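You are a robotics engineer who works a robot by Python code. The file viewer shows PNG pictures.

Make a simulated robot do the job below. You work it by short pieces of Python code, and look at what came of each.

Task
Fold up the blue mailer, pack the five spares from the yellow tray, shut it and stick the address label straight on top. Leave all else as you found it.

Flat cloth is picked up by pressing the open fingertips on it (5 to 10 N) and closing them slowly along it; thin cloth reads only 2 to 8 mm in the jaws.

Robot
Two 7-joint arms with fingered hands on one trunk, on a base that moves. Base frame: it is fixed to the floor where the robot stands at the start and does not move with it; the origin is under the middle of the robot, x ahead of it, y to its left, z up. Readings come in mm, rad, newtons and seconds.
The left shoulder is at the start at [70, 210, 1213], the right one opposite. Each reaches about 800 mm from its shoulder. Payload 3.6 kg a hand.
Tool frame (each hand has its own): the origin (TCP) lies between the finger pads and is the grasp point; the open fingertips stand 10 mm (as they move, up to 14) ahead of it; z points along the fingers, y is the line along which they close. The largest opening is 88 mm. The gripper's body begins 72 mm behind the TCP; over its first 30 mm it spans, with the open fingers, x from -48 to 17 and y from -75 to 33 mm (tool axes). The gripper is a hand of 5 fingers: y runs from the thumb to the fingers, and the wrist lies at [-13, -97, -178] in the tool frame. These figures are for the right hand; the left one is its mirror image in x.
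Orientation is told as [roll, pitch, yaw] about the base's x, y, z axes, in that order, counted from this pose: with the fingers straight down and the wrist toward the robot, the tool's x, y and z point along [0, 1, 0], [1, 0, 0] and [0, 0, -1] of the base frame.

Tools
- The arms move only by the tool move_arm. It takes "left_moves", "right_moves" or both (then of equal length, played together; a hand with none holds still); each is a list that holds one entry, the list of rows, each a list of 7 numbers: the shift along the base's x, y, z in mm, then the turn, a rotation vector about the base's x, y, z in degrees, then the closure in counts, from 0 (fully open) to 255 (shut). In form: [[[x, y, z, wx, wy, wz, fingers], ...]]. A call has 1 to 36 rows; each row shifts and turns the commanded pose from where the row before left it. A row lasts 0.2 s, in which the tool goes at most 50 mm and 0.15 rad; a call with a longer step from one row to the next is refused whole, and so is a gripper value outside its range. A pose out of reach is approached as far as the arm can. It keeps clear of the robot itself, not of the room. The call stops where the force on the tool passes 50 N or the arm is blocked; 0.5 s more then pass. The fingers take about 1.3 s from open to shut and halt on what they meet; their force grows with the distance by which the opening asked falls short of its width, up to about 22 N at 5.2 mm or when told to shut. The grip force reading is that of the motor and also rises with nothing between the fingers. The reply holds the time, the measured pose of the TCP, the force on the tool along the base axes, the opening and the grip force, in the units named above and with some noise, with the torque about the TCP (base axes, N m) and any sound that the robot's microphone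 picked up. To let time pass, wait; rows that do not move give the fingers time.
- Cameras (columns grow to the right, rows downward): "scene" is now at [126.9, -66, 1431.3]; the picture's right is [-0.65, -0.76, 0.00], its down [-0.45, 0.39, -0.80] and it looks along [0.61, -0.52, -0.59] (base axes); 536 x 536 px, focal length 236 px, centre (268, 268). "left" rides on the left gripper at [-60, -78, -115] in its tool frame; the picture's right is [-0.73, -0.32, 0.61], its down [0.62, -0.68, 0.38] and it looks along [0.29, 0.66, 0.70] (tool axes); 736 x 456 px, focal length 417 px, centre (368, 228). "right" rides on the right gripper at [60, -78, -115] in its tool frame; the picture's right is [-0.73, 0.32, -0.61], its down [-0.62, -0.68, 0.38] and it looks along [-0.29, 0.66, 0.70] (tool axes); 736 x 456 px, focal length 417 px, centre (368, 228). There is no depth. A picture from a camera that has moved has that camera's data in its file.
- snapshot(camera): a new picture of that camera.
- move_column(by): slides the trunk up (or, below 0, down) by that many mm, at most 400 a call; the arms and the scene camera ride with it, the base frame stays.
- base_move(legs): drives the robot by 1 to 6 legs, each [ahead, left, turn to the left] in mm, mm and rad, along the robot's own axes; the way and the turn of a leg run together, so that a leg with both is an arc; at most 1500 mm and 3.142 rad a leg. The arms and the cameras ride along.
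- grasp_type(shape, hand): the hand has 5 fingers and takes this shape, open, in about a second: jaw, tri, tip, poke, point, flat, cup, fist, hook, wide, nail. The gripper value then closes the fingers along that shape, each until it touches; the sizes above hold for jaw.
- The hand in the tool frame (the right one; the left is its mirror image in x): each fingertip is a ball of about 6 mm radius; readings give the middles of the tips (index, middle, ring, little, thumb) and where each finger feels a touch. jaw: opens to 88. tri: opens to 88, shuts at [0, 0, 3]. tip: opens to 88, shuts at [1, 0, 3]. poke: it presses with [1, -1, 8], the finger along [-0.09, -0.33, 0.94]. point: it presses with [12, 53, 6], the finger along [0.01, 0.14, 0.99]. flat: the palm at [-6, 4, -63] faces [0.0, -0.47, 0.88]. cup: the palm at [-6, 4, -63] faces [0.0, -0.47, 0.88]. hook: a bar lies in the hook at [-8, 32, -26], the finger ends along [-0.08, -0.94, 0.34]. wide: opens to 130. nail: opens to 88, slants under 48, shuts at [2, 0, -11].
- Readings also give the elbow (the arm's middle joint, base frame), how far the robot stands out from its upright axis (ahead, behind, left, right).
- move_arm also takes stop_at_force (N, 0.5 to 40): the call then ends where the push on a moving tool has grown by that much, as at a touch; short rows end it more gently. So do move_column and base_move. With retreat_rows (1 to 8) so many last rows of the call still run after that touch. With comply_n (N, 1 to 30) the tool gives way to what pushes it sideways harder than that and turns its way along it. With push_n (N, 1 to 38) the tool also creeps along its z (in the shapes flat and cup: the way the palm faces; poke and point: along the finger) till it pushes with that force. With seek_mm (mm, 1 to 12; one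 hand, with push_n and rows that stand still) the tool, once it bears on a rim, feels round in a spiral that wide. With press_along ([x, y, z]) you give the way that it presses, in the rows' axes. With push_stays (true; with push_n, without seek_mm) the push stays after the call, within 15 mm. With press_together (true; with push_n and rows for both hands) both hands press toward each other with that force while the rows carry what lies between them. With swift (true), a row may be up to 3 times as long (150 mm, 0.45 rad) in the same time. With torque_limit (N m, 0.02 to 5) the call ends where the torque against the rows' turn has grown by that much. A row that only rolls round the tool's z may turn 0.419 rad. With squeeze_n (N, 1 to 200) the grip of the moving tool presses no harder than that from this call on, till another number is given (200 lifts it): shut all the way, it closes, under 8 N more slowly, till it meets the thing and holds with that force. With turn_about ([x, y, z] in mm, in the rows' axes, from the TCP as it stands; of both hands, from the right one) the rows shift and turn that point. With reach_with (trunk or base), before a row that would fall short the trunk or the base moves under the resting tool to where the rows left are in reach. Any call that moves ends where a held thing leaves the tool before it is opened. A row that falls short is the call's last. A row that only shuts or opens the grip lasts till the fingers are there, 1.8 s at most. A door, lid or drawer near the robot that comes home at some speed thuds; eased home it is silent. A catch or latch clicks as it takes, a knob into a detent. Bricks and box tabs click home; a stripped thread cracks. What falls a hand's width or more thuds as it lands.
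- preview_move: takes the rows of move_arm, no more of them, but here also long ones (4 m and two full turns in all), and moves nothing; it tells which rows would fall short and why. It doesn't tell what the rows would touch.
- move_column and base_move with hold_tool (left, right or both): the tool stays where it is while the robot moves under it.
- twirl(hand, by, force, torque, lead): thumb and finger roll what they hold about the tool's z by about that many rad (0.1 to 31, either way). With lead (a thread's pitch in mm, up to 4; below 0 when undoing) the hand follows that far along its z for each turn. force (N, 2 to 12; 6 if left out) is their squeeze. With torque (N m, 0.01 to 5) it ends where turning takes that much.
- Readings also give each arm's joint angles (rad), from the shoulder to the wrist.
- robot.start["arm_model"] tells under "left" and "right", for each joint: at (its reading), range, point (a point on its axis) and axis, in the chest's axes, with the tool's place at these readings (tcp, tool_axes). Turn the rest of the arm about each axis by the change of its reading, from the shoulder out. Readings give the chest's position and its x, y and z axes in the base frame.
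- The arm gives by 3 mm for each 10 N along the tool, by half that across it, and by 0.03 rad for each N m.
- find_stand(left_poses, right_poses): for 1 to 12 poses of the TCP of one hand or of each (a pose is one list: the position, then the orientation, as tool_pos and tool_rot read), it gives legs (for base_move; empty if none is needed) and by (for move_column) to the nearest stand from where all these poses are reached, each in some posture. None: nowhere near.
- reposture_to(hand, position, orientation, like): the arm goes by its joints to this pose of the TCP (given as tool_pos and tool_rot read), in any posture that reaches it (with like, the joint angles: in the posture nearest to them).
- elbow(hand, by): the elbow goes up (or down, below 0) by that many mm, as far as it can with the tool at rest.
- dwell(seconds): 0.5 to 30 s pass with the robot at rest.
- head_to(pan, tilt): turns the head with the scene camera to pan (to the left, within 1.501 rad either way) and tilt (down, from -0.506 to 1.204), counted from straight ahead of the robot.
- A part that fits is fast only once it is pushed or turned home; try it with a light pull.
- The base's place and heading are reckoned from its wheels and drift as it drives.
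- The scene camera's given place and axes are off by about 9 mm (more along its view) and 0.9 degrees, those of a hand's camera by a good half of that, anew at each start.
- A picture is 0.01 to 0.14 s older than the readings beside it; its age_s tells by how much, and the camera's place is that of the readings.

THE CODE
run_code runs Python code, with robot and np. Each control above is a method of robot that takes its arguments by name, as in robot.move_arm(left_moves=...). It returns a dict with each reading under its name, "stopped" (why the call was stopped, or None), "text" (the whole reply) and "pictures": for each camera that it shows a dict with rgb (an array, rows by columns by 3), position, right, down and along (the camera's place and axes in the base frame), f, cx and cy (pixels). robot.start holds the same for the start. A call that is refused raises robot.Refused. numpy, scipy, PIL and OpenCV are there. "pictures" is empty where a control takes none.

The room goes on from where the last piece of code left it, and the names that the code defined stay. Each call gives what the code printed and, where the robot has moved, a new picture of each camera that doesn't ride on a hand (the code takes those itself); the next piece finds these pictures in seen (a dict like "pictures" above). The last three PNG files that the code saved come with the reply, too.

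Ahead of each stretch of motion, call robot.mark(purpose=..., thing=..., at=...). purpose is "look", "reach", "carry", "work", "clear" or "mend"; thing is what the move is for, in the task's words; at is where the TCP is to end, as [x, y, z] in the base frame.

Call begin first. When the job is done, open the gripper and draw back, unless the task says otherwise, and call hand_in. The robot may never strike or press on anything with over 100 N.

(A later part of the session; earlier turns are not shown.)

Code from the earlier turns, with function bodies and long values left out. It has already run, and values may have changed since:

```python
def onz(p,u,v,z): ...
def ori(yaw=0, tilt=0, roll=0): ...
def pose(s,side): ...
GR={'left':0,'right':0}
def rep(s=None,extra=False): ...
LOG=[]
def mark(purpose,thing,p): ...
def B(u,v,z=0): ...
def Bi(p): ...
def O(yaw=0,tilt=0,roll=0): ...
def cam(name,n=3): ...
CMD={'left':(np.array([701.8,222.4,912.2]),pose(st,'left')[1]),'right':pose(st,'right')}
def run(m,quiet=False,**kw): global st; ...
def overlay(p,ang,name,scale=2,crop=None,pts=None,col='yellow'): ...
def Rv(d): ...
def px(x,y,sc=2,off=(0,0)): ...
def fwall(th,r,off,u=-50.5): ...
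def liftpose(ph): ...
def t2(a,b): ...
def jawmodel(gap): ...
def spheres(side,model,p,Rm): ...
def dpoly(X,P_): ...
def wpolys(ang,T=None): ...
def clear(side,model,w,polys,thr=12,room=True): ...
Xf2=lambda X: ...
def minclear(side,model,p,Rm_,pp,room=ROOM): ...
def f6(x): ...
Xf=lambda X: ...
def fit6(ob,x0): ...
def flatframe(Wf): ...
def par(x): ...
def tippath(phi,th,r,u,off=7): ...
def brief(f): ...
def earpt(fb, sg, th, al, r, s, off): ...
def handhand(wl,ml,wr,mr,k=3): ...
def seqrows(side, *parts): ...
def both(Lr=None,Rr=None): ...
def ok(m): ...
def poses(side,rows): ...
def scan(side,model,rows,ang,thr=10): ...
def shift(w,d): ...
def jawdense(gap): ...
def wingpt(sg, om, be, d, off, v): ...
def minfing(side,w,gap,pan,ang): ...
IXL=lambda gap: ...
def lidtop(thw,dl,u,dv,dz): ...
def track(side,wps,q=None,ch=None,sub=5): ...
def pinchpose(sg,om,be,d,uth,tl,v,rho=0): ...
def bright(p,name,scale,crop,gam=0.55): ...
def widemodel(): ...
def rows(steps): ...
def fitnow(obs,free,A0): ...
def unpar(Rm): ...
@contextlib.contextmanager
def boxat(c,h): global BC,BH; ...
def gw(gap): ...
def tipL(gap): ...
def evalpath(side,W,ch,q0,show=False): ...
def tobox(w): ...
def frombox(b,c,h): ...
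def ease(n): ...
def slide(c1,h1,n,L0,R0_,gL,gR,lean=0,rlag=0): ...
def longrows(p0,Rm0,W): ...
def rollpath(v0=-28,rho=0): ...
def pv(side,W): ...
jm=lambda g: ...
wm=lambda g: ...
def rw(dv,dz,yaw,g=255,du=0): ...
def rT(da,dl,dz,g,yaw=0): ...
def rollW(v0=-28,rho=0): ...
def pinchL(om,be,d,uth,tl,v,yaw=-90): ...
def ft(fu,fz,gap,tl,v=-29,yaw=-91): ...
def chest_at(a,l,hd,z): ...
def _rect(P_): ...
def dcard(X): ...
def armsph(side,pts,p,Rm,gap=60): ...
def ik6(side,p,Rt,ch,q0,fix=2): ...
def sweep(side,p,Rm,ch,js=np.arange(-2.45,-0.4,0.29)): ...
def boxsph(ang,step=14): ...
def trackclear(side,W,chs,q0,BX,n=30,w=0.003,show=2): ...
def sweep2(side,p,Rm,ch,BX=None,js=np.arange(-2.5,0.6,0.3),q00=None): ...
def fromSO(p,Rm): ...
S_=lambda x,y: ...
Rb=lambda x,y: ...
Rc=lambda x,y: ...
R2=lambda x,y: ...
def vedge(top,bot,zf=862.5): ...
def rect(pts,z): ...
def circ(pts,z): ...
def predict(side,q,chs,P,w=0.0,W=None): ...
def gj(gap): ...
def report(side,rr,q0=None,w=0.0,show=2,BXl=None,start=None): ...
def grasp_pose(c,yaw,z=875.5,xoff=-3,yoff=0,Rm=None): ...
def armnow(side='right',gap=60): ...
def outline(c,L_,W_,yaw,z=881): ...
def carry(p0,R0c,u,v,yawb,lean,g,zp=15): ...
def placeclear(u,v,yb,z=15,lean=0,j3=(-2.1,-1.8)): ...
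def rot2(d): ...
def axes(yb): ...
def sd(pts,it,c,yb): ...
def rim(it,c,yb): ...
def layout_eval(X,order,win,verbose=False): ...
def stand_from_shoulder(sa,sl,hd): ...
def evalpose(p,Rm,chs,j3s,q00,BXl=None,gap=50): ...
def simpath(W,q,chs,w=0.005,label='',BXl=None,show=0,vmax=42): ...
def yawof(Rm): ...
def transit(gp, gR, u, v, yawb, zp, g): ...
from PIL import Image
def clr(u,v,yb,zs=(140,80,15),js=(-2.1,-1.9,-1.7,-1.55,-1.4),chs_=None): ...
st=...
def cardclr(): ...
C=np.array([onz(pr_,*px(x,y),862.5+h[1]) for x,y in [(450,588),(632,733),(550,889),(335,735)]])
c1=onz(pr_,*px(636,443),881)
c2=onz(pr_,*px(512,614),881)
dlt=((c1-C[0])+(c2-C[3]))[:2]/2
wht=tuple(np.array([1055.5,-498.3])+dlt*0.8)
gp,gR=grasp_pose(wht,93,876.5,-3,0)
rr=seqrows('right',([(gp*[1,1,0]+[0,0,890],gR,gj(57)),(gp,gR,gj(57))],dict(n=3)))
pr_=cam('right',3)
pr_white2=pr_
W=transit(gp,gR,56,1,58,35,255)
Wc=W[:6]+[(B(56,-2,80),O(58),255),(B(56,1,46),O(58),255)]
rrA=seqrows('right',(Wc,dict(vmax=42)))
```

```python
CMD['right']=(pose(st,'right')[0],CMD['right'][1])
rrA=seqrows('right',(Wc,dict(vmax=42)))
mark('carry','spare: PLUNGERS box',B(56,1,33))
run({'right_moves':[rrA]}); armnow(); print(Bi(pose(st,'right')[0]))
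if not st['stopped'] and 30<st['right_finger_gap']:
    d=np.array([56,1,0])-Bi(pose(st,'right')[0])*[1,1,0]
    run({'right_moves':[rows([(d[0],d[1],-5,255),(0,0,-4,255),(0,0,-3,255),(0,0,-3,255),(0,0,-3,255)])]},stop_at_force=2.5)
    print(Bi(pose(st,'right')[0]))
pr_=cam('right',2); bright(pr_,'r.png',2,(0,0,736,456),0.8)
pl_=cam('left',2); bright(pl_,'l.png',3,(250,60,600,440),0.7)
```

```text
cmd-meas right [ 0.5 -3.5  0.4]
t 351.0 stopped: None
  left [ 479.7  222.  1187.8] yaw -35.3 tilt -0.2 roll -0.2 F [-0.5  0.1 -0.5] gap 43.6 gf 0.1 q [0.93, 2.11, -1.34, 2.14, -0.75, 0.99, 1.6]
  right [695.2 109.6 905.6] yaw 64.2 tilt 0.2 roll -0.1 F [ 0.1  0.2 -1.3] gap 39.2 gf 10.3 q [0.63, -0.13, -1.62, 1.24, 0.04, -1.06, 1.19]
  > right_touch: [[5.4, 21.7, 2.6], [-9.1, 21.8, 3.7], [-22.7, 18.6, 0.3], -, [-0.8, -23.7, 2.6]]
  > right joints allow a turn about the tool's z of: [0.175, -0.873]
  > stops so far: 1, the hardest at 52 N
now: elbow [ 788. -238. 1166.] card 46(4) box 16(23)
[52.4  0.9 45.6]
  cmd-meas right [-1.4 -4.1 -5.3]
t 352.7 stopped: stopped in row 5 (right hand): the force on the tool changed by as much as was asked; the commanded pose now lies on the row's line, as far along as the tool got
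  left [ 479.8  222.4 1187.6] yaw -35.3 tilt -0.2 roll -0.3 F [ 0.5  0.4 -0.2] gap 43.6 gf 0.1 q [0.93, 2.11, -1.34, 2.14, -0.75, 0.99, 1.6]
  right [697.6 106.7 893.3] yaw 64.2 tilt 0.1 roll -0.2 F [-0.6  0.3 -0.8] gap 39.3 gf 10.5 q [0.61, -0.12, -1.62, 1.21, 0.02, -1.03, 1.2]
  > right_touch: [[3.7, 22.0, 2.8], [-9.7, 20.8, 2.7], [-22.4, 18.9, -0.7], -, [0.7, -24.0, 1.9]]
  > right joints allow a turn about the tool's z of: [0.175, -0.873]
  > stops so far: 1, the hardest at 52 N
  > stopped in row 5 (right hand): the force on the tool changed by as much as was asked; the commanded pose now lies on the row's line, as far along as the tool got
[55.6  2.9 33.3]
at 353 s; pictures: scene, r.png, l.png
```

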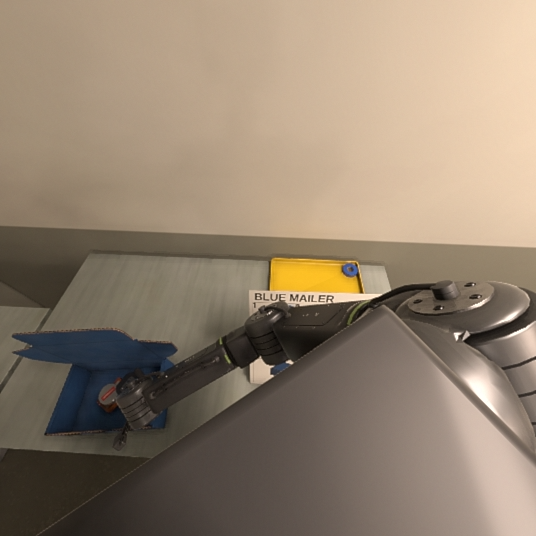

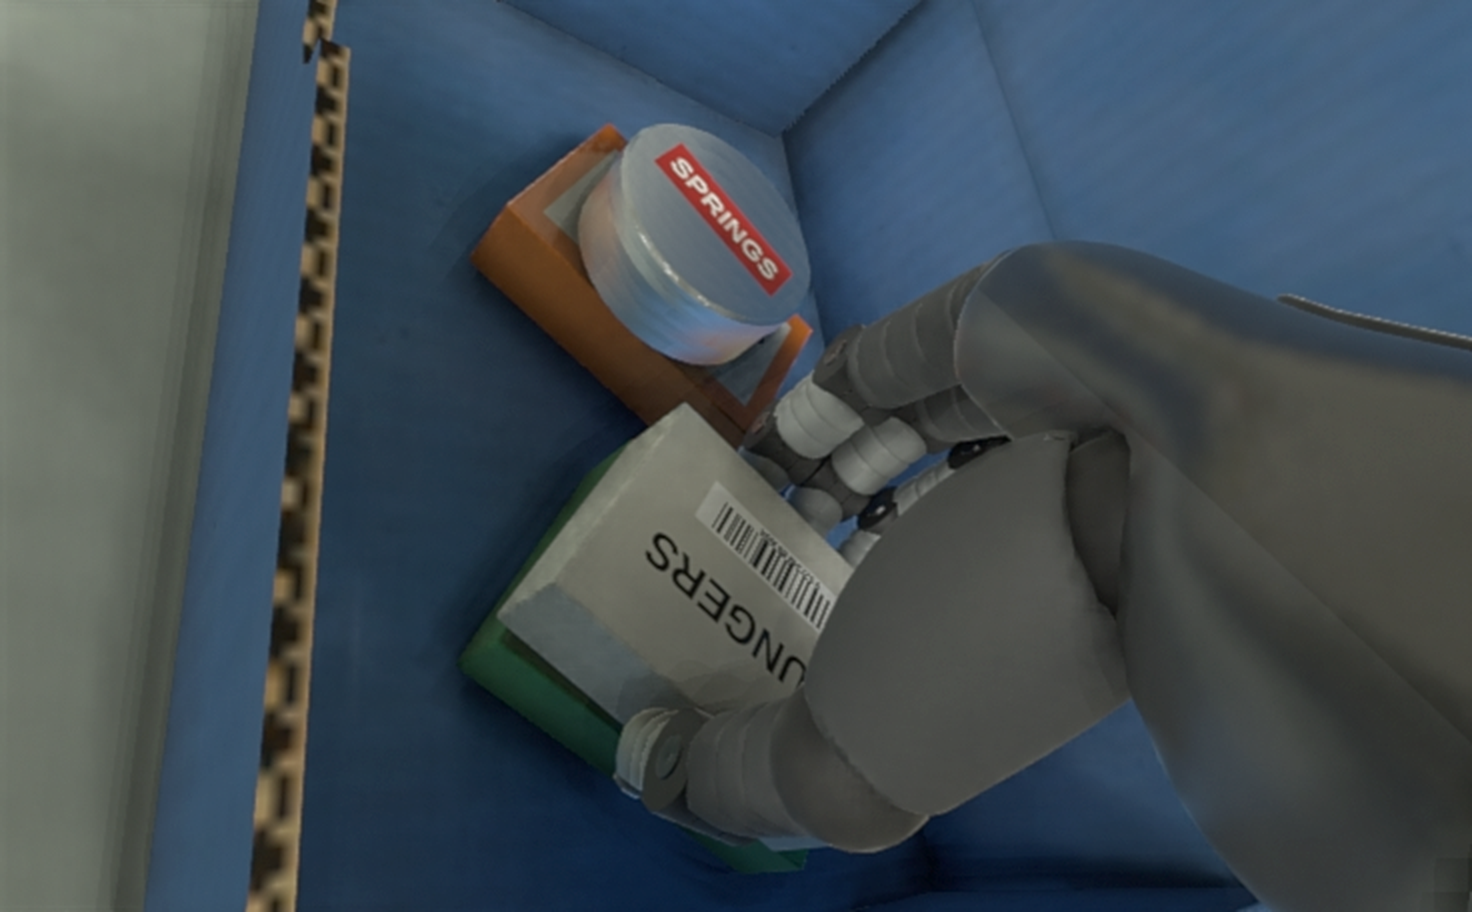

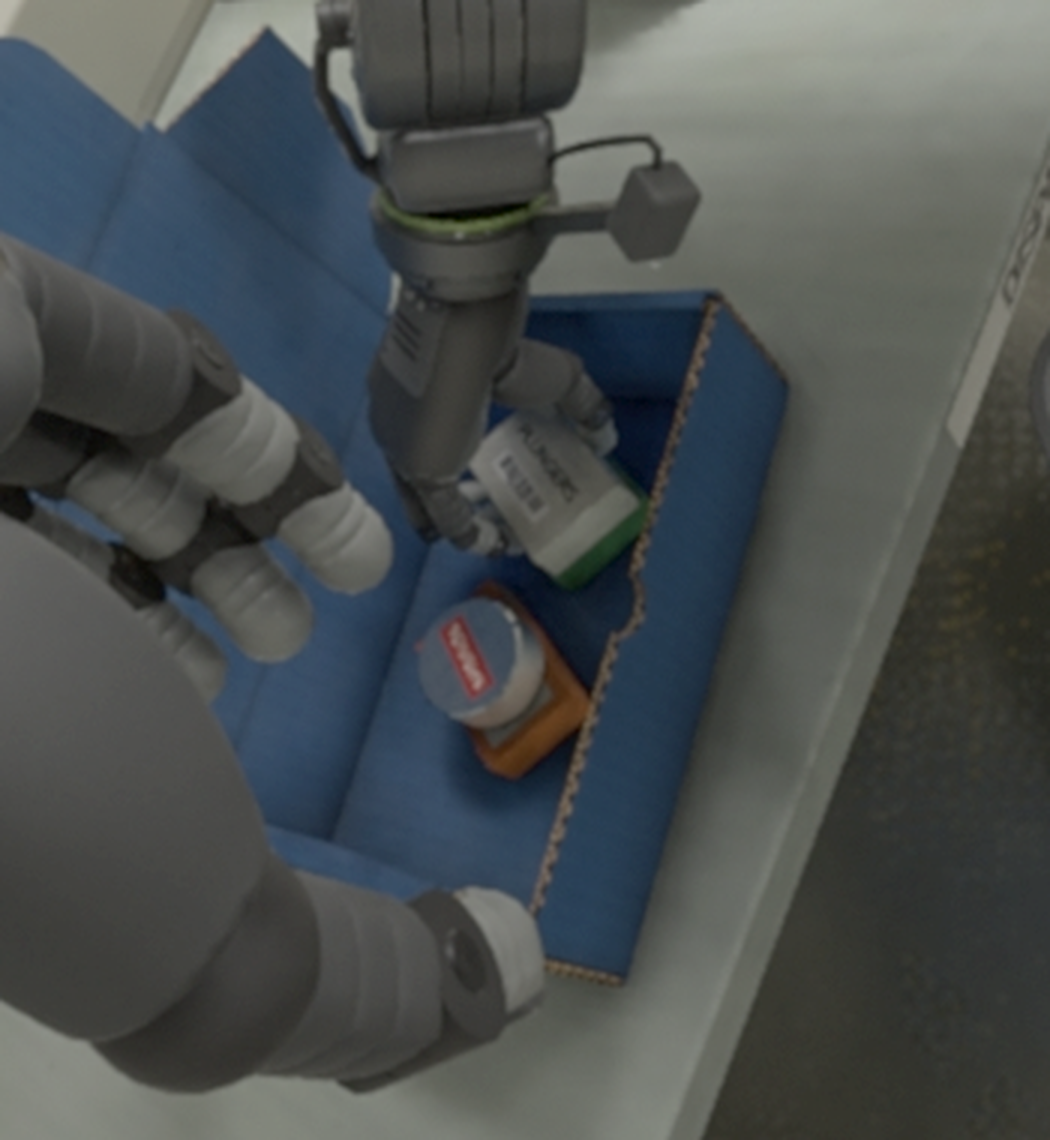

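```python
def circfit(P):
    P=np.array(P)[:,:2]; A=np.c_[2*P,np.ones(len(P))]; s=np.linalg.lstsq(A,(P**2).sum(1),rcond=None)[0]; return s[:2],2*np.sqrt(s[2]+s[0]**2+s[1]**2)
bright(pr_white2,'r.png',8,(440,390,620,456),0.7)
ps_=cam('scene',6); bright(ps_,'s.png',16,(325,250,380,295),0.8)
for z in (875,878,881):
    print(z,circfit([onz(pr_white2,*px(x,y),z) for x,y in [(983,900),(992,862),(1012,838),(1045,830),(1080,845),(1105,875),(1122,908)]]))
print('bottom',circfit([onz(pr_white2,*px(x,y),863) for x,y in [(918,908),(928,875),(948,848),(975,837),(1000,838)]]))
print('far rim outer',[onz(pr_white2,*px(x,y),888) for x,y in [(1187,830),(1187,905),(1140,245),(945,5)]])
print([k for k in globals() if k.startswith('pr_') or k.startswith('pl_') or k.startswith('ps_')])
```

```text
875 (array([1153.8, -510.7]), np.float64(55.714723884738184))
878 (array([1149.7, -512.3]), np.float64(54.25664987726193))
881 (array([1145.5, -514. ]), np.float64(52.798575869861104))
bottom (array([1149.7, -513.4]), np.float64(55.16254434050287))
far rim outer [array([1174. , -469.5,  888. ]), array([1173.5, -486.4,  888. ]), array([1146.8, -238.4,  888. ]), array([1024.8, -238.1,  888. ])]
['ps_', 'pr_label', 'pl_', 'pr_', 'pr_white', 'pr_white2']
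at 353 s; pictures: r.png, s.png
```

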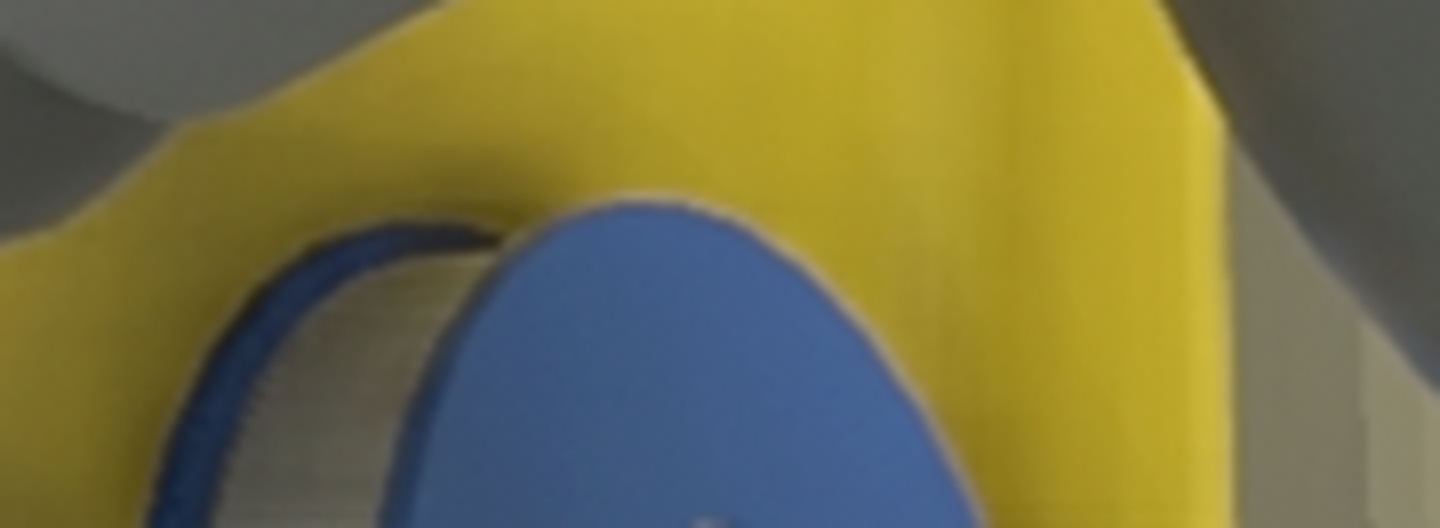

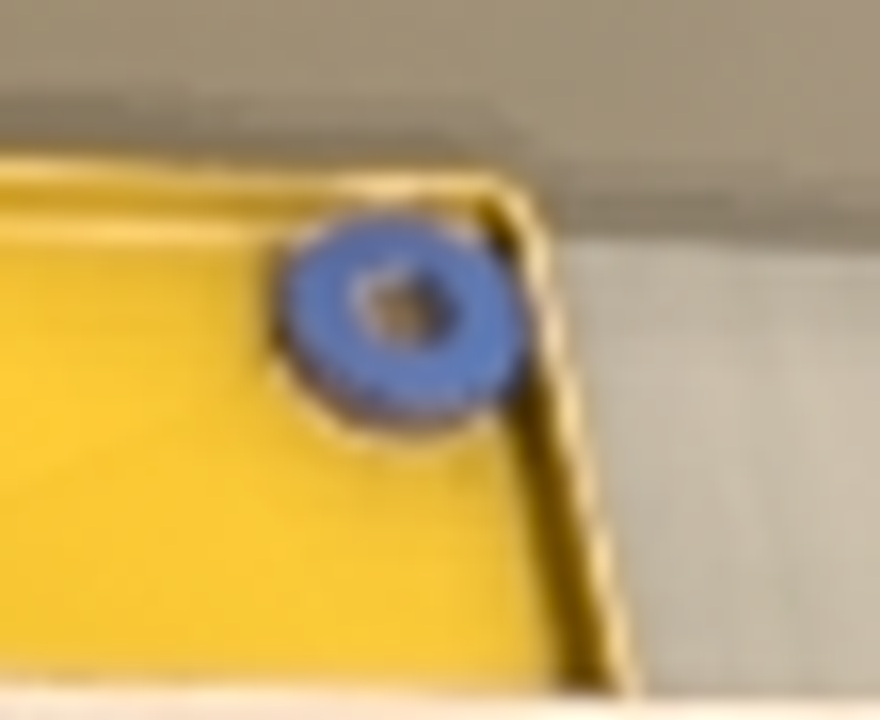

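```python
for s_ in LOG:
    for k in ('left','right'):
        if s_.get(k+'_shape') in ('tip','tri','nail'): print(s_['time_s'],k,s_[k+'_shape'],s_[k+'_finger_gap'],s_[k+'_fingertips']); 
tape=np.array([1149.7,-513.0])
for yw in (-30,-45):
    gp,gR=grasp_pose(tape,yw,873,2,20)
    W=transit(gp,gR,56,1,58,50,gj(50))
    W[1]=(np.array([1075,-400,1055.]),ori(yw+25),gj(50))
    Wb=[(B(56,-2,75),O(58),gj(54))]+W[1:6][::-1]+[(gp+[-12,8,85],gR,gj(50)),(gp,gR,gj(25))]
    rr=seqrows('right',(Wb,dict(vmax=42)))
    print(gp); report('right',rr,w=0.005,show=3); ok({'right_moves':[rr]})
```

```text
10.3 left nail 44.7 [[-1.1, 28.7, -11.5], [7.7, -2.8, -39.6], [20.4, -6.0, -46.4], [30.5, -7.2, -52.2], [-0.6, -29.0, -10.9]]
16.0 left nail 44.7 [[-1.1, 28.7, -11.5], [7.7, -2.8, -39.6], [20.4, -6.0, -46.4], [30.5, -7.2, -52.2], [-0.6, -29.0, -10.9]]
18.2 left nail 44.7 [[-1.1, 28.7, -11.5], [7.7, -2.8, -39.6], [20.4, -6.0, -46.4], [30.5, -7.2, -52.2], [-0.6, -29.0, -10.9]]
19.6 left nail 44.7 [[-1.1, 28.7, -11.5], [7.7, -2.8, -39.6], [20.4, -6.0, -46.4], [30.5, -7.2, -52.2], [-0.6, -29.0, -10.9]]
20.6 left nail 44.7 [[-1.1, 28.7, -11.5], [7.7, -2.8, -39.6], [20.4, -6.0, -46.4], [30.5, -7.2, -52.2], [-0.6, -29.0, -10.9]]
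22.5 left nail 44.6 [[-1.1, 28.7, -11.5], [7.7, -2.8, -39.6], [20.4, -6.0, -46.4], [30.5, -7.2, -52.2], [-0.6, -29.0, -10.9]]
24.1 left nail 44.6 [[-1.1, 28.7, -11.5], [7.7, -2.8, -39.6], [20.4, -6.0, -46.4], [30.5, -7.2, -52.2], [-0.6, -29.0, -10.9]]
26.0 left nail 45.4 [[-1.1, 28.7, -11.5], [7.7, -2.8, -39.6], [20.4, -6.0, -46.4], [30.5, -7.2, -52.2], [0.6, -29.6, -10.6]]
27.6 left nail 44.7 [[-1.1, 28.7, -11.5], [7.7, -2.8, -39.6], [20.4, -6.0, -46.4], [30.5, -7.2, -52.2], [0.6, -29.6, -10.6]]
29.5 left nail 44.0 [[-1.1, 28.7, -11.5], [7.7, -2.8, -39.6], [20.4, -6.0, -46.4], [30.5, -7.2, -52.2], [0.5, -26.4, -11.8]]
31.5 left nail 44.1 [[-1.1, 28.7, -11.5], [7.7, -2.8, -39.6], [20.4, -6.0, -46.4], [30.5, -7.2, -52.2], [1.1, -28.2, -12.0]]
34.1 left nail 43.6 [[-1.1, 28.7, -11.5], [7.7, -2.8, -39.6], [20.4, -6.0, -46.4], [30.5, -7.2, -52.2], [0.4, -29.4, -11.4]]
45.8 left nail 43.6 [[-1.1, 28.7, -11.5], [7.7, -2.8, -39.6], [20.4, -6.0, -46.4], [30.5, -7.2, -52.2], [0.4, -29.4, -11.4]]
50.1 left nail 44.9 [[-1.1, 28.7, -11.5], [7.7, -2.8, -39.6], [20.4, -6.0, -46.4], [30.5, -7.2, -52.2], [0.1, -30.4, -10.5]]
55.3 left nail 44.6 [[-1.1, 28.7, -11.5], [7.7, -2.8, -39.6], [20.4, -6.0, -46.4], [30.5, -7.2, -52.2], [0.2, -29.6, -11.3]]
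62.2 left nail 0.0 [[-5.3, 2.0, -11.0], [7.7, -2.8, -43.7], [20.8, -6.2, -50.5], [30.0, -6.1, -54.8], [-1.7, -9.8, -12.8]]
66.9 left nail 0.0 [[-4.1, 1.1, -10.8], [8.4, -2.3, -49.7], [20.8, -4.5, -55.5], [31.2, -5.2, -59.5], [-3.1, -10.1, -11.2]]
70.5 left nail 0.0 [[-4.1, 2.2, -11.1], [8.4, -2.3, -49.7], [20.8, -4.5, -55.5], [31.2, -5.2, -59.5], [-2.3, -12.0, -9.4]]
74.9 left nail 41.3 [[-1.4, 27.0, -10.6], [6.7, -2.9, -40.2], [20.8, -6.0, -46.1], [30.0, -6.5, -53.0], [-0.7, -27.8, -10.8]]
78.3 left nail 0.2 [[-3.9, 0.2, -12.2], [7.5, -3.2, -44.9], [21.1, -5.6, -49.9], [29.3, -6.0, -55.4], [-1.4, -11.2, -11.6]]
80.6 left nail 0.2 [[-4.0, 0.4, -10.6], [7.2, -2.2, -48.9], [21.0, -4.2, -55.4], [32.5, -5.4, -58.2], [-3.3, -10.4, -12.0]]
83.6 left nail 0.2 [[-4.0, 0.4, -10.6], [7.2, -2.2, -48.9], [20.5, -3.5, -54.8], [32.5, -5.4, -58.2], [-2.2, -9.9, -12.5]]
86.1 left nail 0.2 [[-4.3, 0.7, -12.6], [7.2, -2.2, -48.9], [20.5, -3.5, -54.8], [32.5, -5.4, -58.2], [-1.9, -11.8, -11.1]]
90.1 left nail 45.4 [[0.2, 28.8, -11.0], [6.5, -2.8, -40.1], [20.8, -6.1, -46.0], [31.0, -6.6, -52.2], [-1.2, -29.1, -11.1]]
92.3 left nail 70.2 [[-0.1, 31.8, 3.5], [7.0, -2.8, -41.0], [21.8, -5.8, -48.5], [30.7, -7.0, -53.5], [0.2, -33.2, 2.0]]
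96.2 left nail 43.9 [[-1.0, 26.8, -12.8], [6.6, -3.9, -40.0], [20.8, -6.0, -46.3], [29.1, -6.4, -52.5], [-0.5, -29.3, -10.8]]
98.4 left nail 42.8 [[-1.4, 26.0, -13.2], [6.6, -3.9, -40.0], [20.8, -6.0, -46.3], [29.1, -6.4, -52.5], [-0.5, -29.3, -10.8]]
100.3 left nail 46.0 [[-0.2, 28.6, -10.2], [6.6, -3.9, -40.0], [20.8, -6.0, -46.3], [29.1, -6.4, -52.5], [-0.5, -29.3, -10.8]]
102.5 left nail 46.2 [[-0.2, 28.6, -10.2], [6.6, -3.9, -40.0], [20.8, -6.0, -46.3], [29.1, -6.4, -52.5], [-0.5, -29.3, -10.8]]
104.4 left nail 45.4 [[0.1, 28.6, -10.5], [6.6, -3.9, -40.0], [20.8, -6.0, -46.3], [29.1, -6.4, -52.5], [-0.5, -29.3, -10.8]]
107.1 left nail 45.2 [[0.1, 28.6, -10.5], [6.6, -3.9, -40.0], [20.8, -6.0, -46.3], [29.1, -6.4, -52.5], [-0.5, -29.3, -10.8]]
110.1 left nail 44.9 [[0.1, 28.6, -10.5], [6.6, -3.9, -40.0], [20.8, -6.0, -46.3], [29.1, -6.4, -52.5], [-0.5, -29.3, -10.8]]
113.5 left nail 44.9 [[0.1, 28.6, -10.5], [6.6, -3.9, -40.0], [20.8, -6.0, -46.3], [29.1, -6.4, -52.5], [-0.5, -29.3, -10.8]]
116.4 left nail 44.2 [[-0.2, 27.6, -11.5], [6.6, -3.9, -40.0], [20.8, -6.0, -46.3], [29.1, -6.4, -52.5], [1.5, -29.4, -11.0]]
120.1 left nail 76.2 [[0.8, 42.5, 4.1], [6.6, -3.9, -40.0], [20.8, -6.0, -46.3], [29.1, -6.4, -52.5], [0.2, -44.3, 2.4]]
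[1131.4 -504.7  873. ]
2 [680. 104. 992.] [ 0.7 -0.1 -1.6  1.6  0.1 -1.3  1.1] e0 m0.08 elb [ 807. -234. 1174.] card 32(4) lid-arm 71 hand 32(11) wall 316
5 [ 673.  108. 1122.] [ 1.3 -0.1 -1.7  1.8  0.6 -1.4  1.5] e13 m0.00 elb [ 870. -167. 1314.] card 125(4) lid-arm 120 hand 39(10) wall 253
8 [ 726.   94. 1188.] [ 1.6 -0.  -1.7  1.9  0.9 -1.4  1.6] e0 m0.04 elb [ 909. -185. 1416.] card 226(4) lid-arm 148 hand 31(6) wall 215
11 [ 830.   37. 1193.] [ 1.7  0.3 -1.8  2.1  0.9 -1.3  1.6] e0 m0.12 elb [ 960. -268. 1441.] card 205(25) lid-arm 162 hand 76(12) wall 164
14 [ 917.  -51. 1182.] [ 1.7  0.6 -1.9  2.2  0.9 -1.3  1.6] e0 m0.16 elb [ 984. -373. 1444.] card 108(25) lid-arm 222 hand 175(12) wall 139
17 [ 984. -148. 1165.] [ 1.7  1.  -2.   2.3  0.8 -1.2  1.6] e0 m0.20 elb [ 972. -482. 1429.] card 64(25) lid-arm 303 hand 253(23) wall 140
20 [1026. -250. 1134.] [ 1.7  1.3 -2.   2.3  0.6 -1.2  1.6] e0 m0.19 elb [ 930. -568. 1404.] card 86(26) lid-arm 354 hand 306(23) wall 102
23 [1059. -356. 1082.] [ 1.5  1.5 -2.   2.2  0.5 -1.1  1.7] e0 m0.30 elb [ 882. -620. 1392.] card 85(36) lid-arm 412 hand 363(23) wall 77
26 [1096. -452. 1018.] [ 1.3  1.5 -2.1  1.9  0.4 -0.9  1.9] e0 m0.47 elb [ 878. -623. 1387.] card 72(11) lid-arm 459 hand 437(23) wall 40
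29 [1126. -502.  925.] [ 1.1  1.3 -2.   1.5  0.4 -0.8  2.2] e0 m0.52 elb [ 915. -576. 1344.] card 66(8) lid-arm 471 hand 490(23) wall 17
31 [1131. -505.  873.] [ 0.9  1.1 -2.   1.3  0.4 -0.7  2.3] e0 m0.58 elb [ 922. -548. 1306.] card 53(7) lid-arm 471 hand 496(23) wall 15
min card, box-arm, box-hand, wall [32. 56. 25. 15.]
32 rows: every row is in reach
[1134.1 -500.3  873. ]
2 [680. 104. 992.] [ 0.7 -0.1 -1.6  1.6  0.1 -1.3  1.1] e0 m0.08 elb [ 807. -235. 1174.] card 32(4) lid-arm 71 hand 32(11) wall 316
5 [ 673.  108. 1121.] [ 1.3 -0.1 -1.7  1.8  0.6 -1.4  1.5] e13 m0.00 elb [ 870. -167. 1313.] card 124(4) lid-arm 119 hand 39(10) wall 253
8 [ 725.   94. 1188.] [ 1.6 -0.  -1.7  1.9  0.9 -1.4  1.6] e0 m0.04 elb [ 908. -184. 1417.] card 227(4) lid-arm 148 hand 31(6) wall 216
11 [ 830.   38. 1193.] [ 1.7  0.3 -1.8  2.1  0.9 -1.3  1.7] e0 m0.10 elb [ 958. -264. 1443.] card 206(25) lid-arm 161 hand 75(12) wall 165
14 [ 917.  -50. 1182.] [ 1.8  0.6 -1.9  2.2  0.9 -1.3  1.7] e0 m0.12 elb [ 983. -365. 1448.] card 110(25) lid-arm 219 hand 173(12) wall 140
17 [ 983. -147. 1166.] [ 1.8  1.  -2.   2.3  0.8 -1.3  1.7] e0 m0.14 elb [ 975. -470. 1434.] card 63(25) lid-arm 297 hand 246(23) wall 142
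20 [1025. -249. 1134.] [ 1.7  1.2 -2.1  2.3  0.7 -1.3  1.8] e0 m0.09 elb [ 941. -551. 1409.] card 84(26) lid-arm 345 hand 300(23) wall 107
23 [1058. -356. 1083.] [ 1.5  1.5 -2.1  2.2  0.5 -1.3  1.9] e0 m0.15 elb [ 899. -604. 1392.] card 85(12) lid-arm 394 hand 358(23) wall 78
26 [1097. -449. 1018.] [ 1.3  1.5 -2.1  1.9  0.5 -1.1  2.1] e0 m0.28 elb [ 895. -607. 1382.] card 79(11) lid-arm 440 hand 438(23) wall 43
29 [1129. -497.  924.] [ 1.1  1.2 -2.   1.5  0.6 -0.9  2.3] e0 m0.47 elb [ 926. -559. 1337.] card 78(8) lid-arm 466 hand 498(23) wall 19
31 [1134. -500.  873.] [ 0.9  1.1 -2.   1.2  0.6 -0.8  2.4] e0 m0.58 elb [ 930. -530. 1299.] card 64(7) lid-arm 470 hand 504(23) wall 16
min card, box-arm, box-hand, wall [32. 56. 25. 17.]
32 rows: every row is in reach
at 353 s; pictures: scene
```

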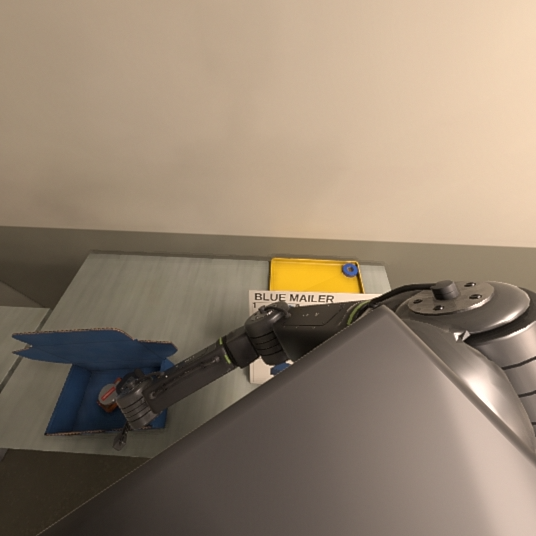

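```python
gp,gR=grasp_pose(tape,-40,873,1,20)
W=transit(gp,gR,56,1,58,50,gj(60))
W[1]=(np.array([1068,-395,1055.]),ori(-15),gj(70))
mark('clear','spare: PLUNGERS box',B(56,-16,140))
run({'right_moves':[rows([(0,0,0.5,gj(54))])]},quiet=True)
Wb=[(B(56,-1,75),O(58),gj(54))]+W[1:6][::-1]+[(np.array([1112,-486,945.]),gR,gj(80))]
rr=seqrows('right',(Wb,dict(vmax=42)))
if ok({'right_moves':[rr]}):
    mark('reach','spare: tape spool',gp)
    run({'right_moves':[rr]},quiet=True); print(st['stopped'])
    st=robot.grasp_type(shape='tip',hand='right'); LOG.append(st); GR['right']=0; rep(); armnow()
    CMD['right']=(pose(st,'right')[0],CMD['right'][1]); print(st['right_fingertips'])
pr_t1=cam('right',4); overlay(pr_t1,None,'r.png',2,None,[np.array([tape[0]+r*np.cos(t),tape[1]+r*np.sin(t),878]) for t in np.linspace(0,6.28,16) for r in (12.5,27.5)])
pl_=cam('left',2); bright(pl_,'l.png',3,(250,60,600,440),0.7)
```

```text
30 rows: every row is in reach
None
t 363.0 stopped: None
  left [ 479.   220.9 1187.6] yaw -35.3 tilt -0.3 roll -0.2 F [0.7 0.2 0.5] gap 43.6 gf 0.1 q [0.93, 2.11, -1.33, 2.14, -0.75, 1.0, 1.6]
  right [1110.2 -485.6  945.1] yaw -40.1 tilt -0.1 roll -0.3 F [0.1 0.5 0. ] gap 82.6 gf 0.1 q [1.26, 1.31, -2.19, 1.66, 0.56, -1.01, 2.34]
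  > stops so far: 1, the hardest at 52 N
now: elbow [ 925. -582. 1356.] card 67(9) box 453(11)
[[-0.6, 48.3, 1.9], [-8.1, -2.7, -34.9], [-21.6, -6.4, -43.7], [-31.0, -8.3, -47.0], [-0.5, -49.8, 1.1]]
at 363 s; pictures: scene, r.png, l.png
```

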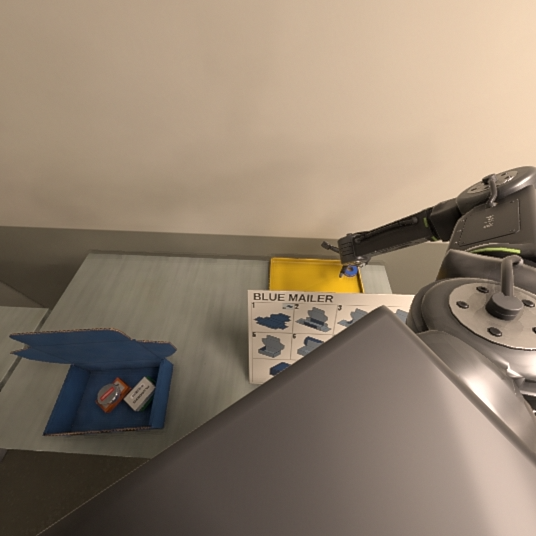

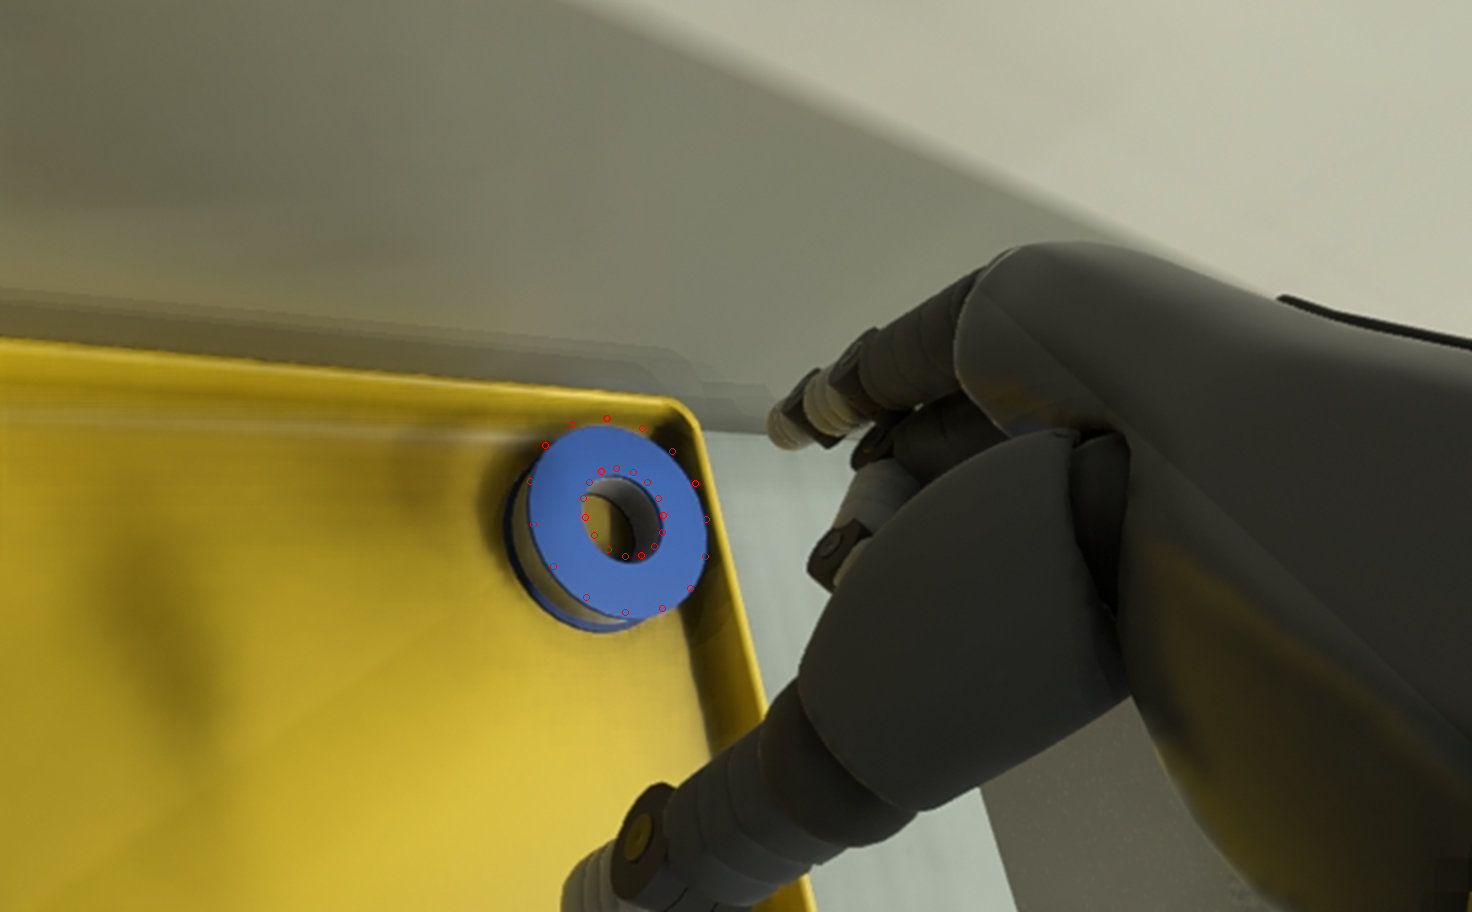

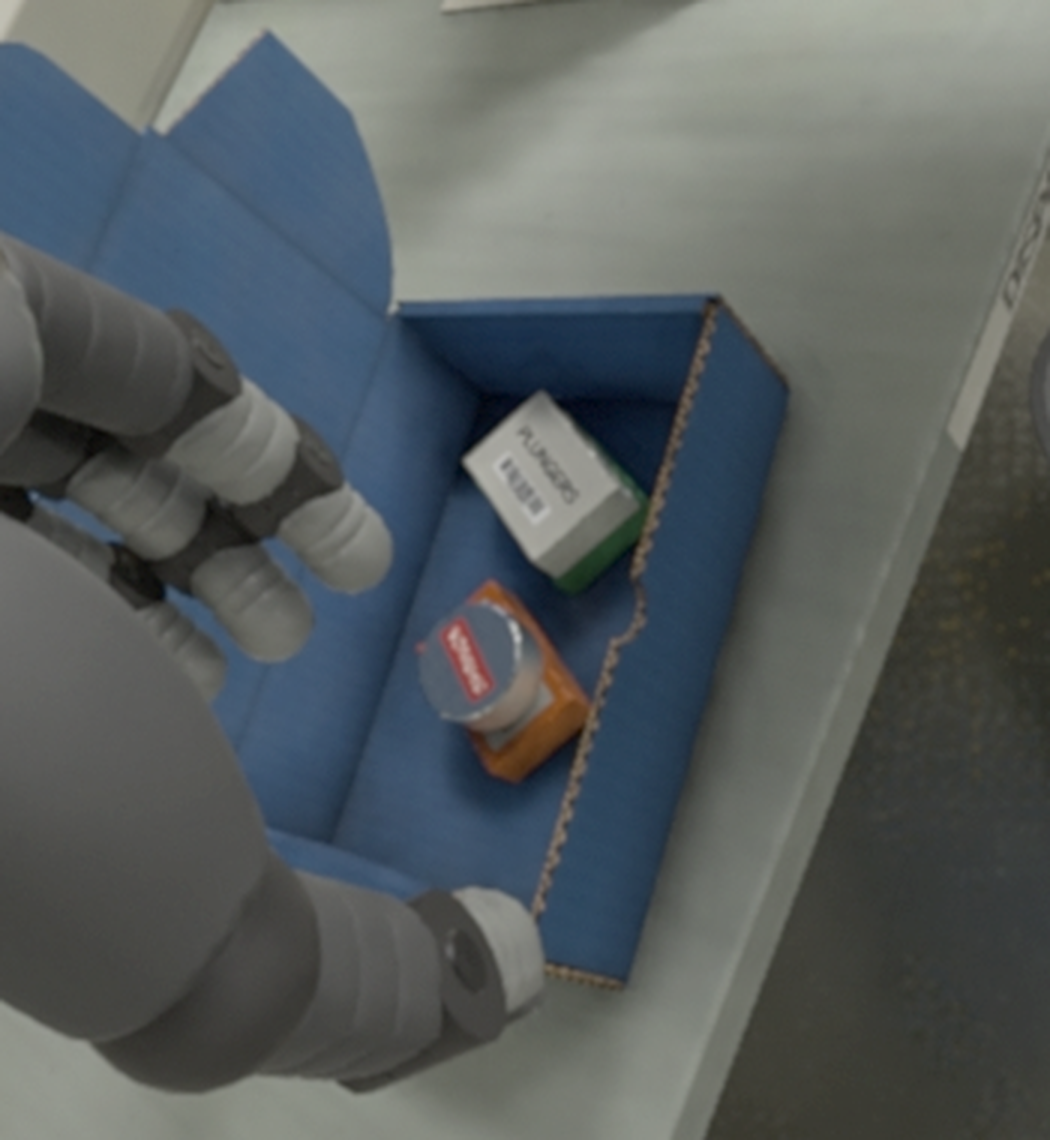

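```python
import cv2
img=pr_t1['rgb'].astype(float); blue=((img[...,2]-img[...,0]>60)&(img[...,2]>130)).astype(np.uint8)
cs,hier=cv2.findContours(blue,cv2.RETR_CCOMP,cv2.CHAIN_APPROX_NONE); cs=sorted(cs,key=len)[::-1][:2]
for z in (876,878,880):
    print(z,[circfit([onz(pr_t1,x+0.5,y+0.5,z) for x,y in c[:,0]]) for c in cs])
print('bottom',circfit([onz(pr_t1,*px(x,y),862.5) for x,y in [(505,520),(512,565),(535,600),(570,625),(600,632),(630,628),(512,492)]]))
print('wall foot',[onz(pr_t1,*px(x,y),860) for x,y in [(712,431),(764,434)]])
for z in (880,884,888): print('rim',z,[onz(pr_t1,*px(x,y),z) for x,y in [(100,343),(400,372),(660,398),(712,480),(760,690)]])
print(pr_t1['position'])
p,Rm=pose(st,'right'); overlay(pr_t1,None,'r.png',4,(200,140,500,400),[p+Rm@np.array(t) for t in st['right_fingertips']])
```

```text
876 [(array([1148.2, -513.7]), np.float64(53.620138481125124)), (array([1148.5, -513.4]), np.float64(26.19211694430483))]
878 [(array([1147.6, -512.3]), np.float64(53.029074705341664)), (array([1147.8, -512. ]), np.float64(25.90339684818441))]
880 [(array([1146.9, -510.9]), np.float64(52.43801092964035)), (array([1147.1, -510.7]), np.float64(25.614676752105947))]
bottom (array([1147.6, -512.3]), np.float64(53.61017655058448))
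wall foot [array([1184. , -566.4,  860. ]), array([1184.1, -590.3,  860. ])]
rim 880 [array([1185. , -400.4,  880. ]), array([1184.7, -456.7,  880. ]), array([1184. , -531.5,  880. ]), array([1158.4, -544. ,  880. ]), array([1097.3, -543.6,  880. ])]
rim 884 [array([1182.8, -400.1,  884. ]), array([1182.6, -455.2,  884. ]), array([1181.9, -528.3,  884. ]), array([1156.8, -540.5,  884. ]), array([1097.1, -540.2,  884. ])]
rim 888 [array([1180.7, -399.9,  888. ]), array([1180.4, -453.6,  888. ]), array([1179.8, -525.1,  888. ]), array([1155.2, -537. ,  888. ]), array([1096.9, -536.7,  888. ])]
[1088.9 -389.2 1057.4]
at 363 s; pictures: r.png
```

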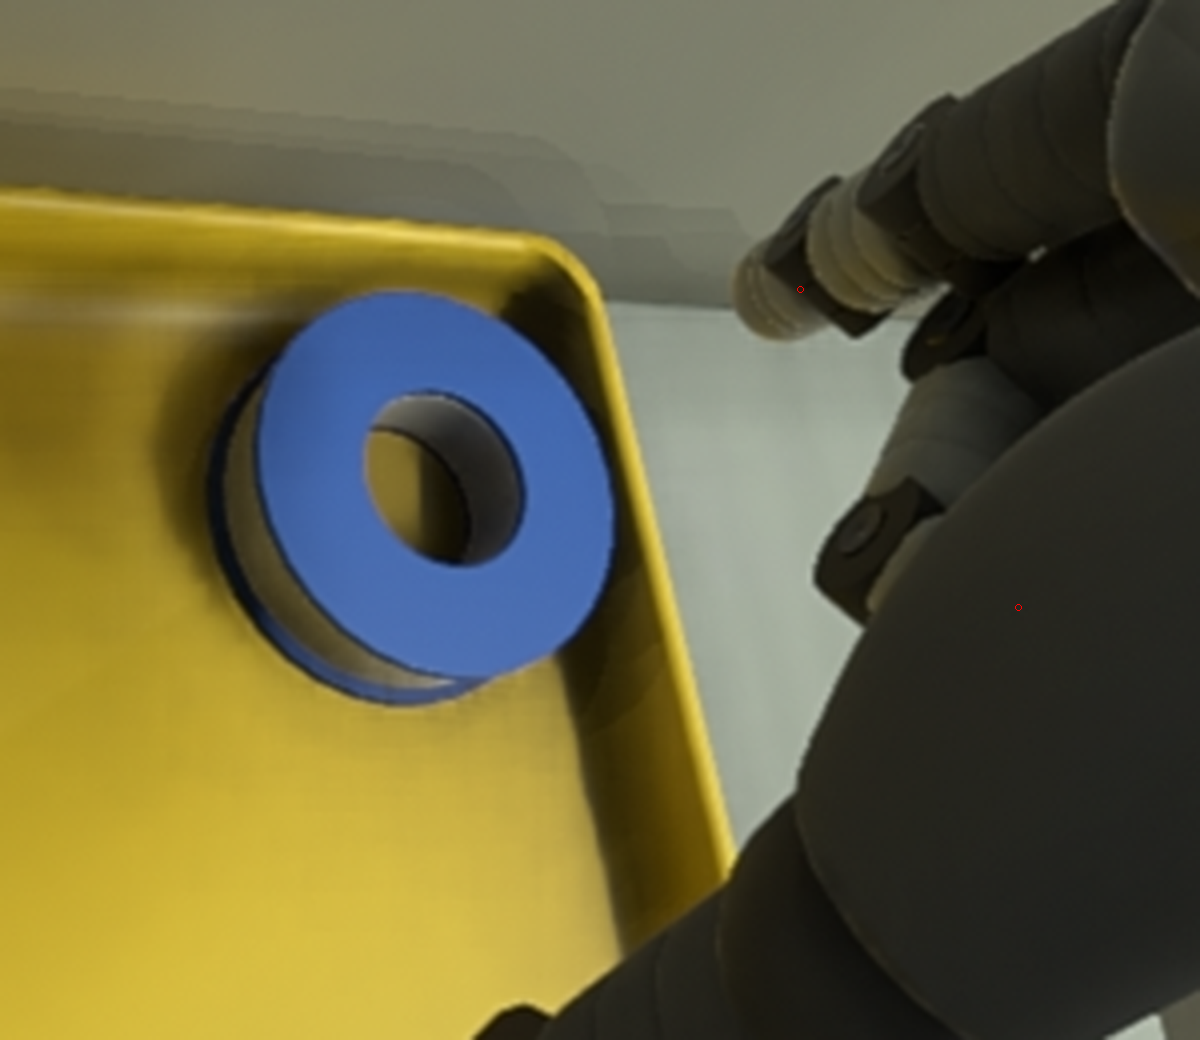

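```python
tape=np.array([1147.7,-512.2])
gp,gR=grasp_pose(tape,-40,873.5,0.5,19.7)
rr=seqrows('right',([(np.array([1116,-489,935.]),gR,gj(24)),(gp+[-3,2,36],gR,gj(24)),(gp+[0,0,19],gR,gj(24))],dict(n=6)))
for i,g in enumerate([90,170,gj(24),gj(24),gj(24),gj(24)]): rr[i][6]=float(g)
print(np.round(rr,1))
if ok({'right_moves':[rr]}):
    run({'right_moves':[rr]}); armnow(gap=24); print(st['right_fingertips'])
p,Rm=pose(st,'right'); tips=[p+Rm@np.array(t) for t in st['right_fingertips']]; print(tips[0],tips[4])
pr_t2=cam('right',4); overlay(pr_t2,None,'r.png',3,(200,120,560,456),[np.array([tape[0]+r*np.cos(t),tape[1]+r*np.sin(t),878]) for t in np.linspace(0,6.28,16) for r in (12.7,26.7)]+[tips[0],tips[4]])
```

```text
[[  2.2  -2.9  -5.4  -0.    0.    0.   90. ]
 [  3.8  -5.6  -9.9  -0.    0.    0.  170. ]
 [  3.8  -6.   -9.9   0.    0.    0.  185.5]
 [  2.8  -4.4 -10.4   0.    0.    0.  185.5]
 [  1.6  -2.4 -11.5   0.    0.    0.  185.5]
 [  0.4  -0.6  -5.4   0.    0.    0.  185.5]]
6 rows: every row is in reach
  cmd-meas right [-0.9  1.2 -0.5]
t 364.9 stopped: None
  left [ 478.9  220.7 1187.6] yaw -35.3 tilt -0.3 roll -0.2 F [ 0.7 -0.1 -0.8] gap 43.6 gf 0.0 q [0.93, 2.11, -1.34, 2.13, -0.75, 0.99, 1.6]
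  right [1133.1 -501.2  893. ] yaw -40.1 tilt -0.1 roll -0.2 F [ 1.1  0.  -0.3] gap 23.6 gf 0.0 q [1.06, 1.16, -2.1, 1.37, 0.58, -0.84, 2.36]
  > right joints allow a turn about the tool's z of: [1.396, -0.873]
  > stops so far: 1, the hardest at 52 N
now: elbow [ 934. -551. 1321.] card 72(8) box 471(0)
[[0.2, 17.1, 2.8], [-7.3, -3.5, -39.6], [-20.9, -5.9, -47.2], [-31.5, -6.5, -52.4], [-0.1, -18.1, 3.1]]
[1146.3 -512.   890.2] [1119.2 -489.6  889.9]
at 365 s; pictures: scene, r.png
```

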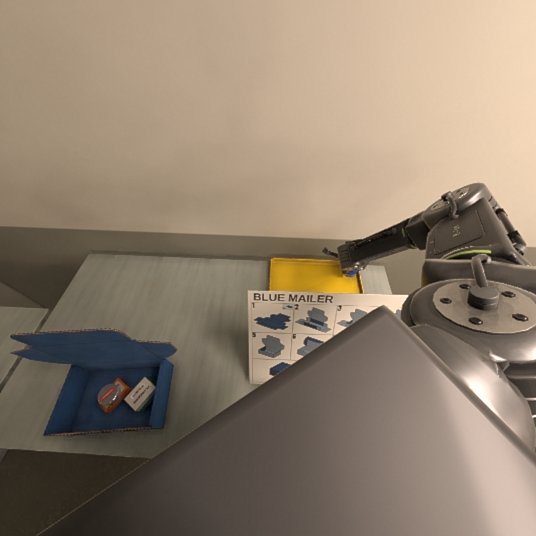

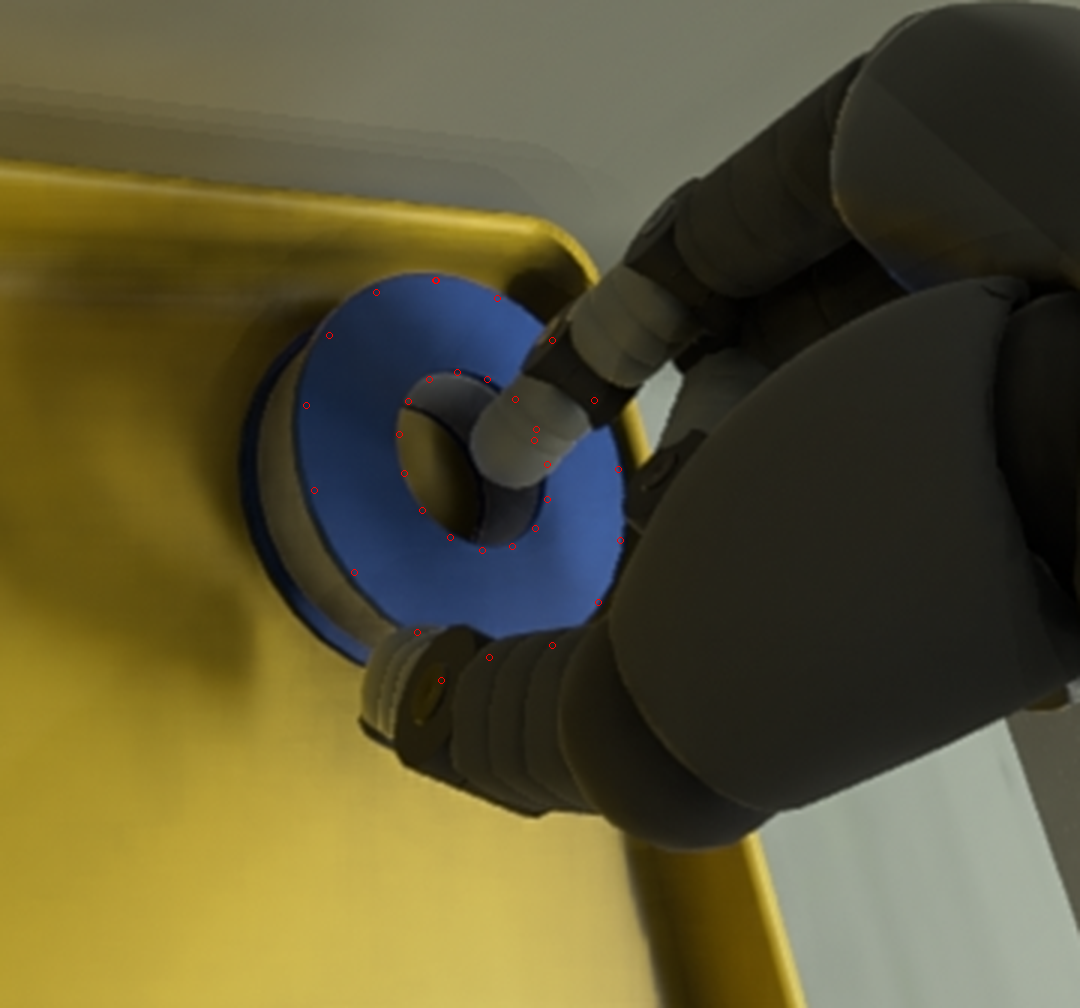

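```python
d=gp-pose(st,'right')[0]; print(d)
g=gj(24)
run({'right_moves':[[rT(d[0],d[1],-6,g),rT(0,0,-5,g),rT(0,0,-4.5,g),rT(0,0,d[2]+15.5+0.3,g)]]},stop_at_force=3)
print(st['right_fingertips'])
if not st['stopped'] or pose(st,'right')[0][2]<877:
    run({'right_moves':[[rT(0,0,0,255)]]},squeeze_n=10); print(st['right_fingertips'])
pr_t3=cam('right',4); overlay(pr_t3,None,'r.png',3,(200,120,560,456),[np.array([tape[0]+r*np.cos(t),tape[1]+r*np.sin(t),878]) for t in np.linspace(0,6.28,16) for r in (12.7,26.7)])
```

```text
[ -0.9   1.2 -19.5]
  cmd-meas right [-0.3  3.2 -0.2]
t 366.2 stopped: None
  left [ 479.1  221.  1187.5] yaw -35.3 tilt -0.3 roll -0.2 F [0.7 0.4 0.2] gap 43.6 gf 0.0 q [0.93, 2.11, -1.34, 2.13, -0.75, 0.99, 1.6]
  right [1131.7 -501.9  873.5] yaw -40.1 tilt -0.1 roll -0.2 F [0.5 1.6 0.6] gap 26.2 gf 1.3 q [1.0, 1.11, -2.1, 1.3, 0.57, -0.8, 2.39]
  > right_touch: [[3.2, 18.7, 10.3], -, -, -, [2.6, -21.0, 10.5]]
  > right joints allow a turn about the tool's z of: [1.222, -0.873]
  > stops so far: 1, the hardest at 52 N
[[0.2, 17.1, 2.8], [-7.3, -3.5, -39.6], [-20.9, -5.9, -47.2], [-31.5, -6.5, -52.4], [0.1, -19.5, 2.3]]
  cmd-meas right [-0.2  3.2 -0.1]
t 367.4 stopped: None
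  left [ 479.   221.1 1187.5] yaw -35.3 tilt -0.3 roll -0.2 F [ 0.5  0.3 -0.1] gap 43.6 gf 0.0 q [0.93, 2.11, -1.34, 2.13, -0.75, 0.99, 1.6]
  right [1131.6 -501.8  873.4] yaw -40.1 tilt -0.0 roll -0.3 F [-0.6  0.8  0.6] gap 13.4 gf 10.4 q [1.0, 1.11, -2.1, 1.3, 0.57, -0.8, 2.39]
  > left_mean force: [-0.15, -0.02, 0.08]
  > right_mean force: [-0.11, 0.18, 0.65]
  > right_touch: [[0.9, 7.6, 2.3], -, -, -, [-0.7, -5.1, 0.4]]
  > right joints allow a turn about the tool's z of: [1.222, -0.873]
  > stops so far: 1, the hardest at 52 N
[[1.1, 10.2, 2.2], [-6.5, -2.6, -48.3], [-20.3, -6.4, -53.0], [-30.1, -6.0, -58.4], [0.1, -8.6, 2.2]]
at 367 s; pictures: scene, r.png
```

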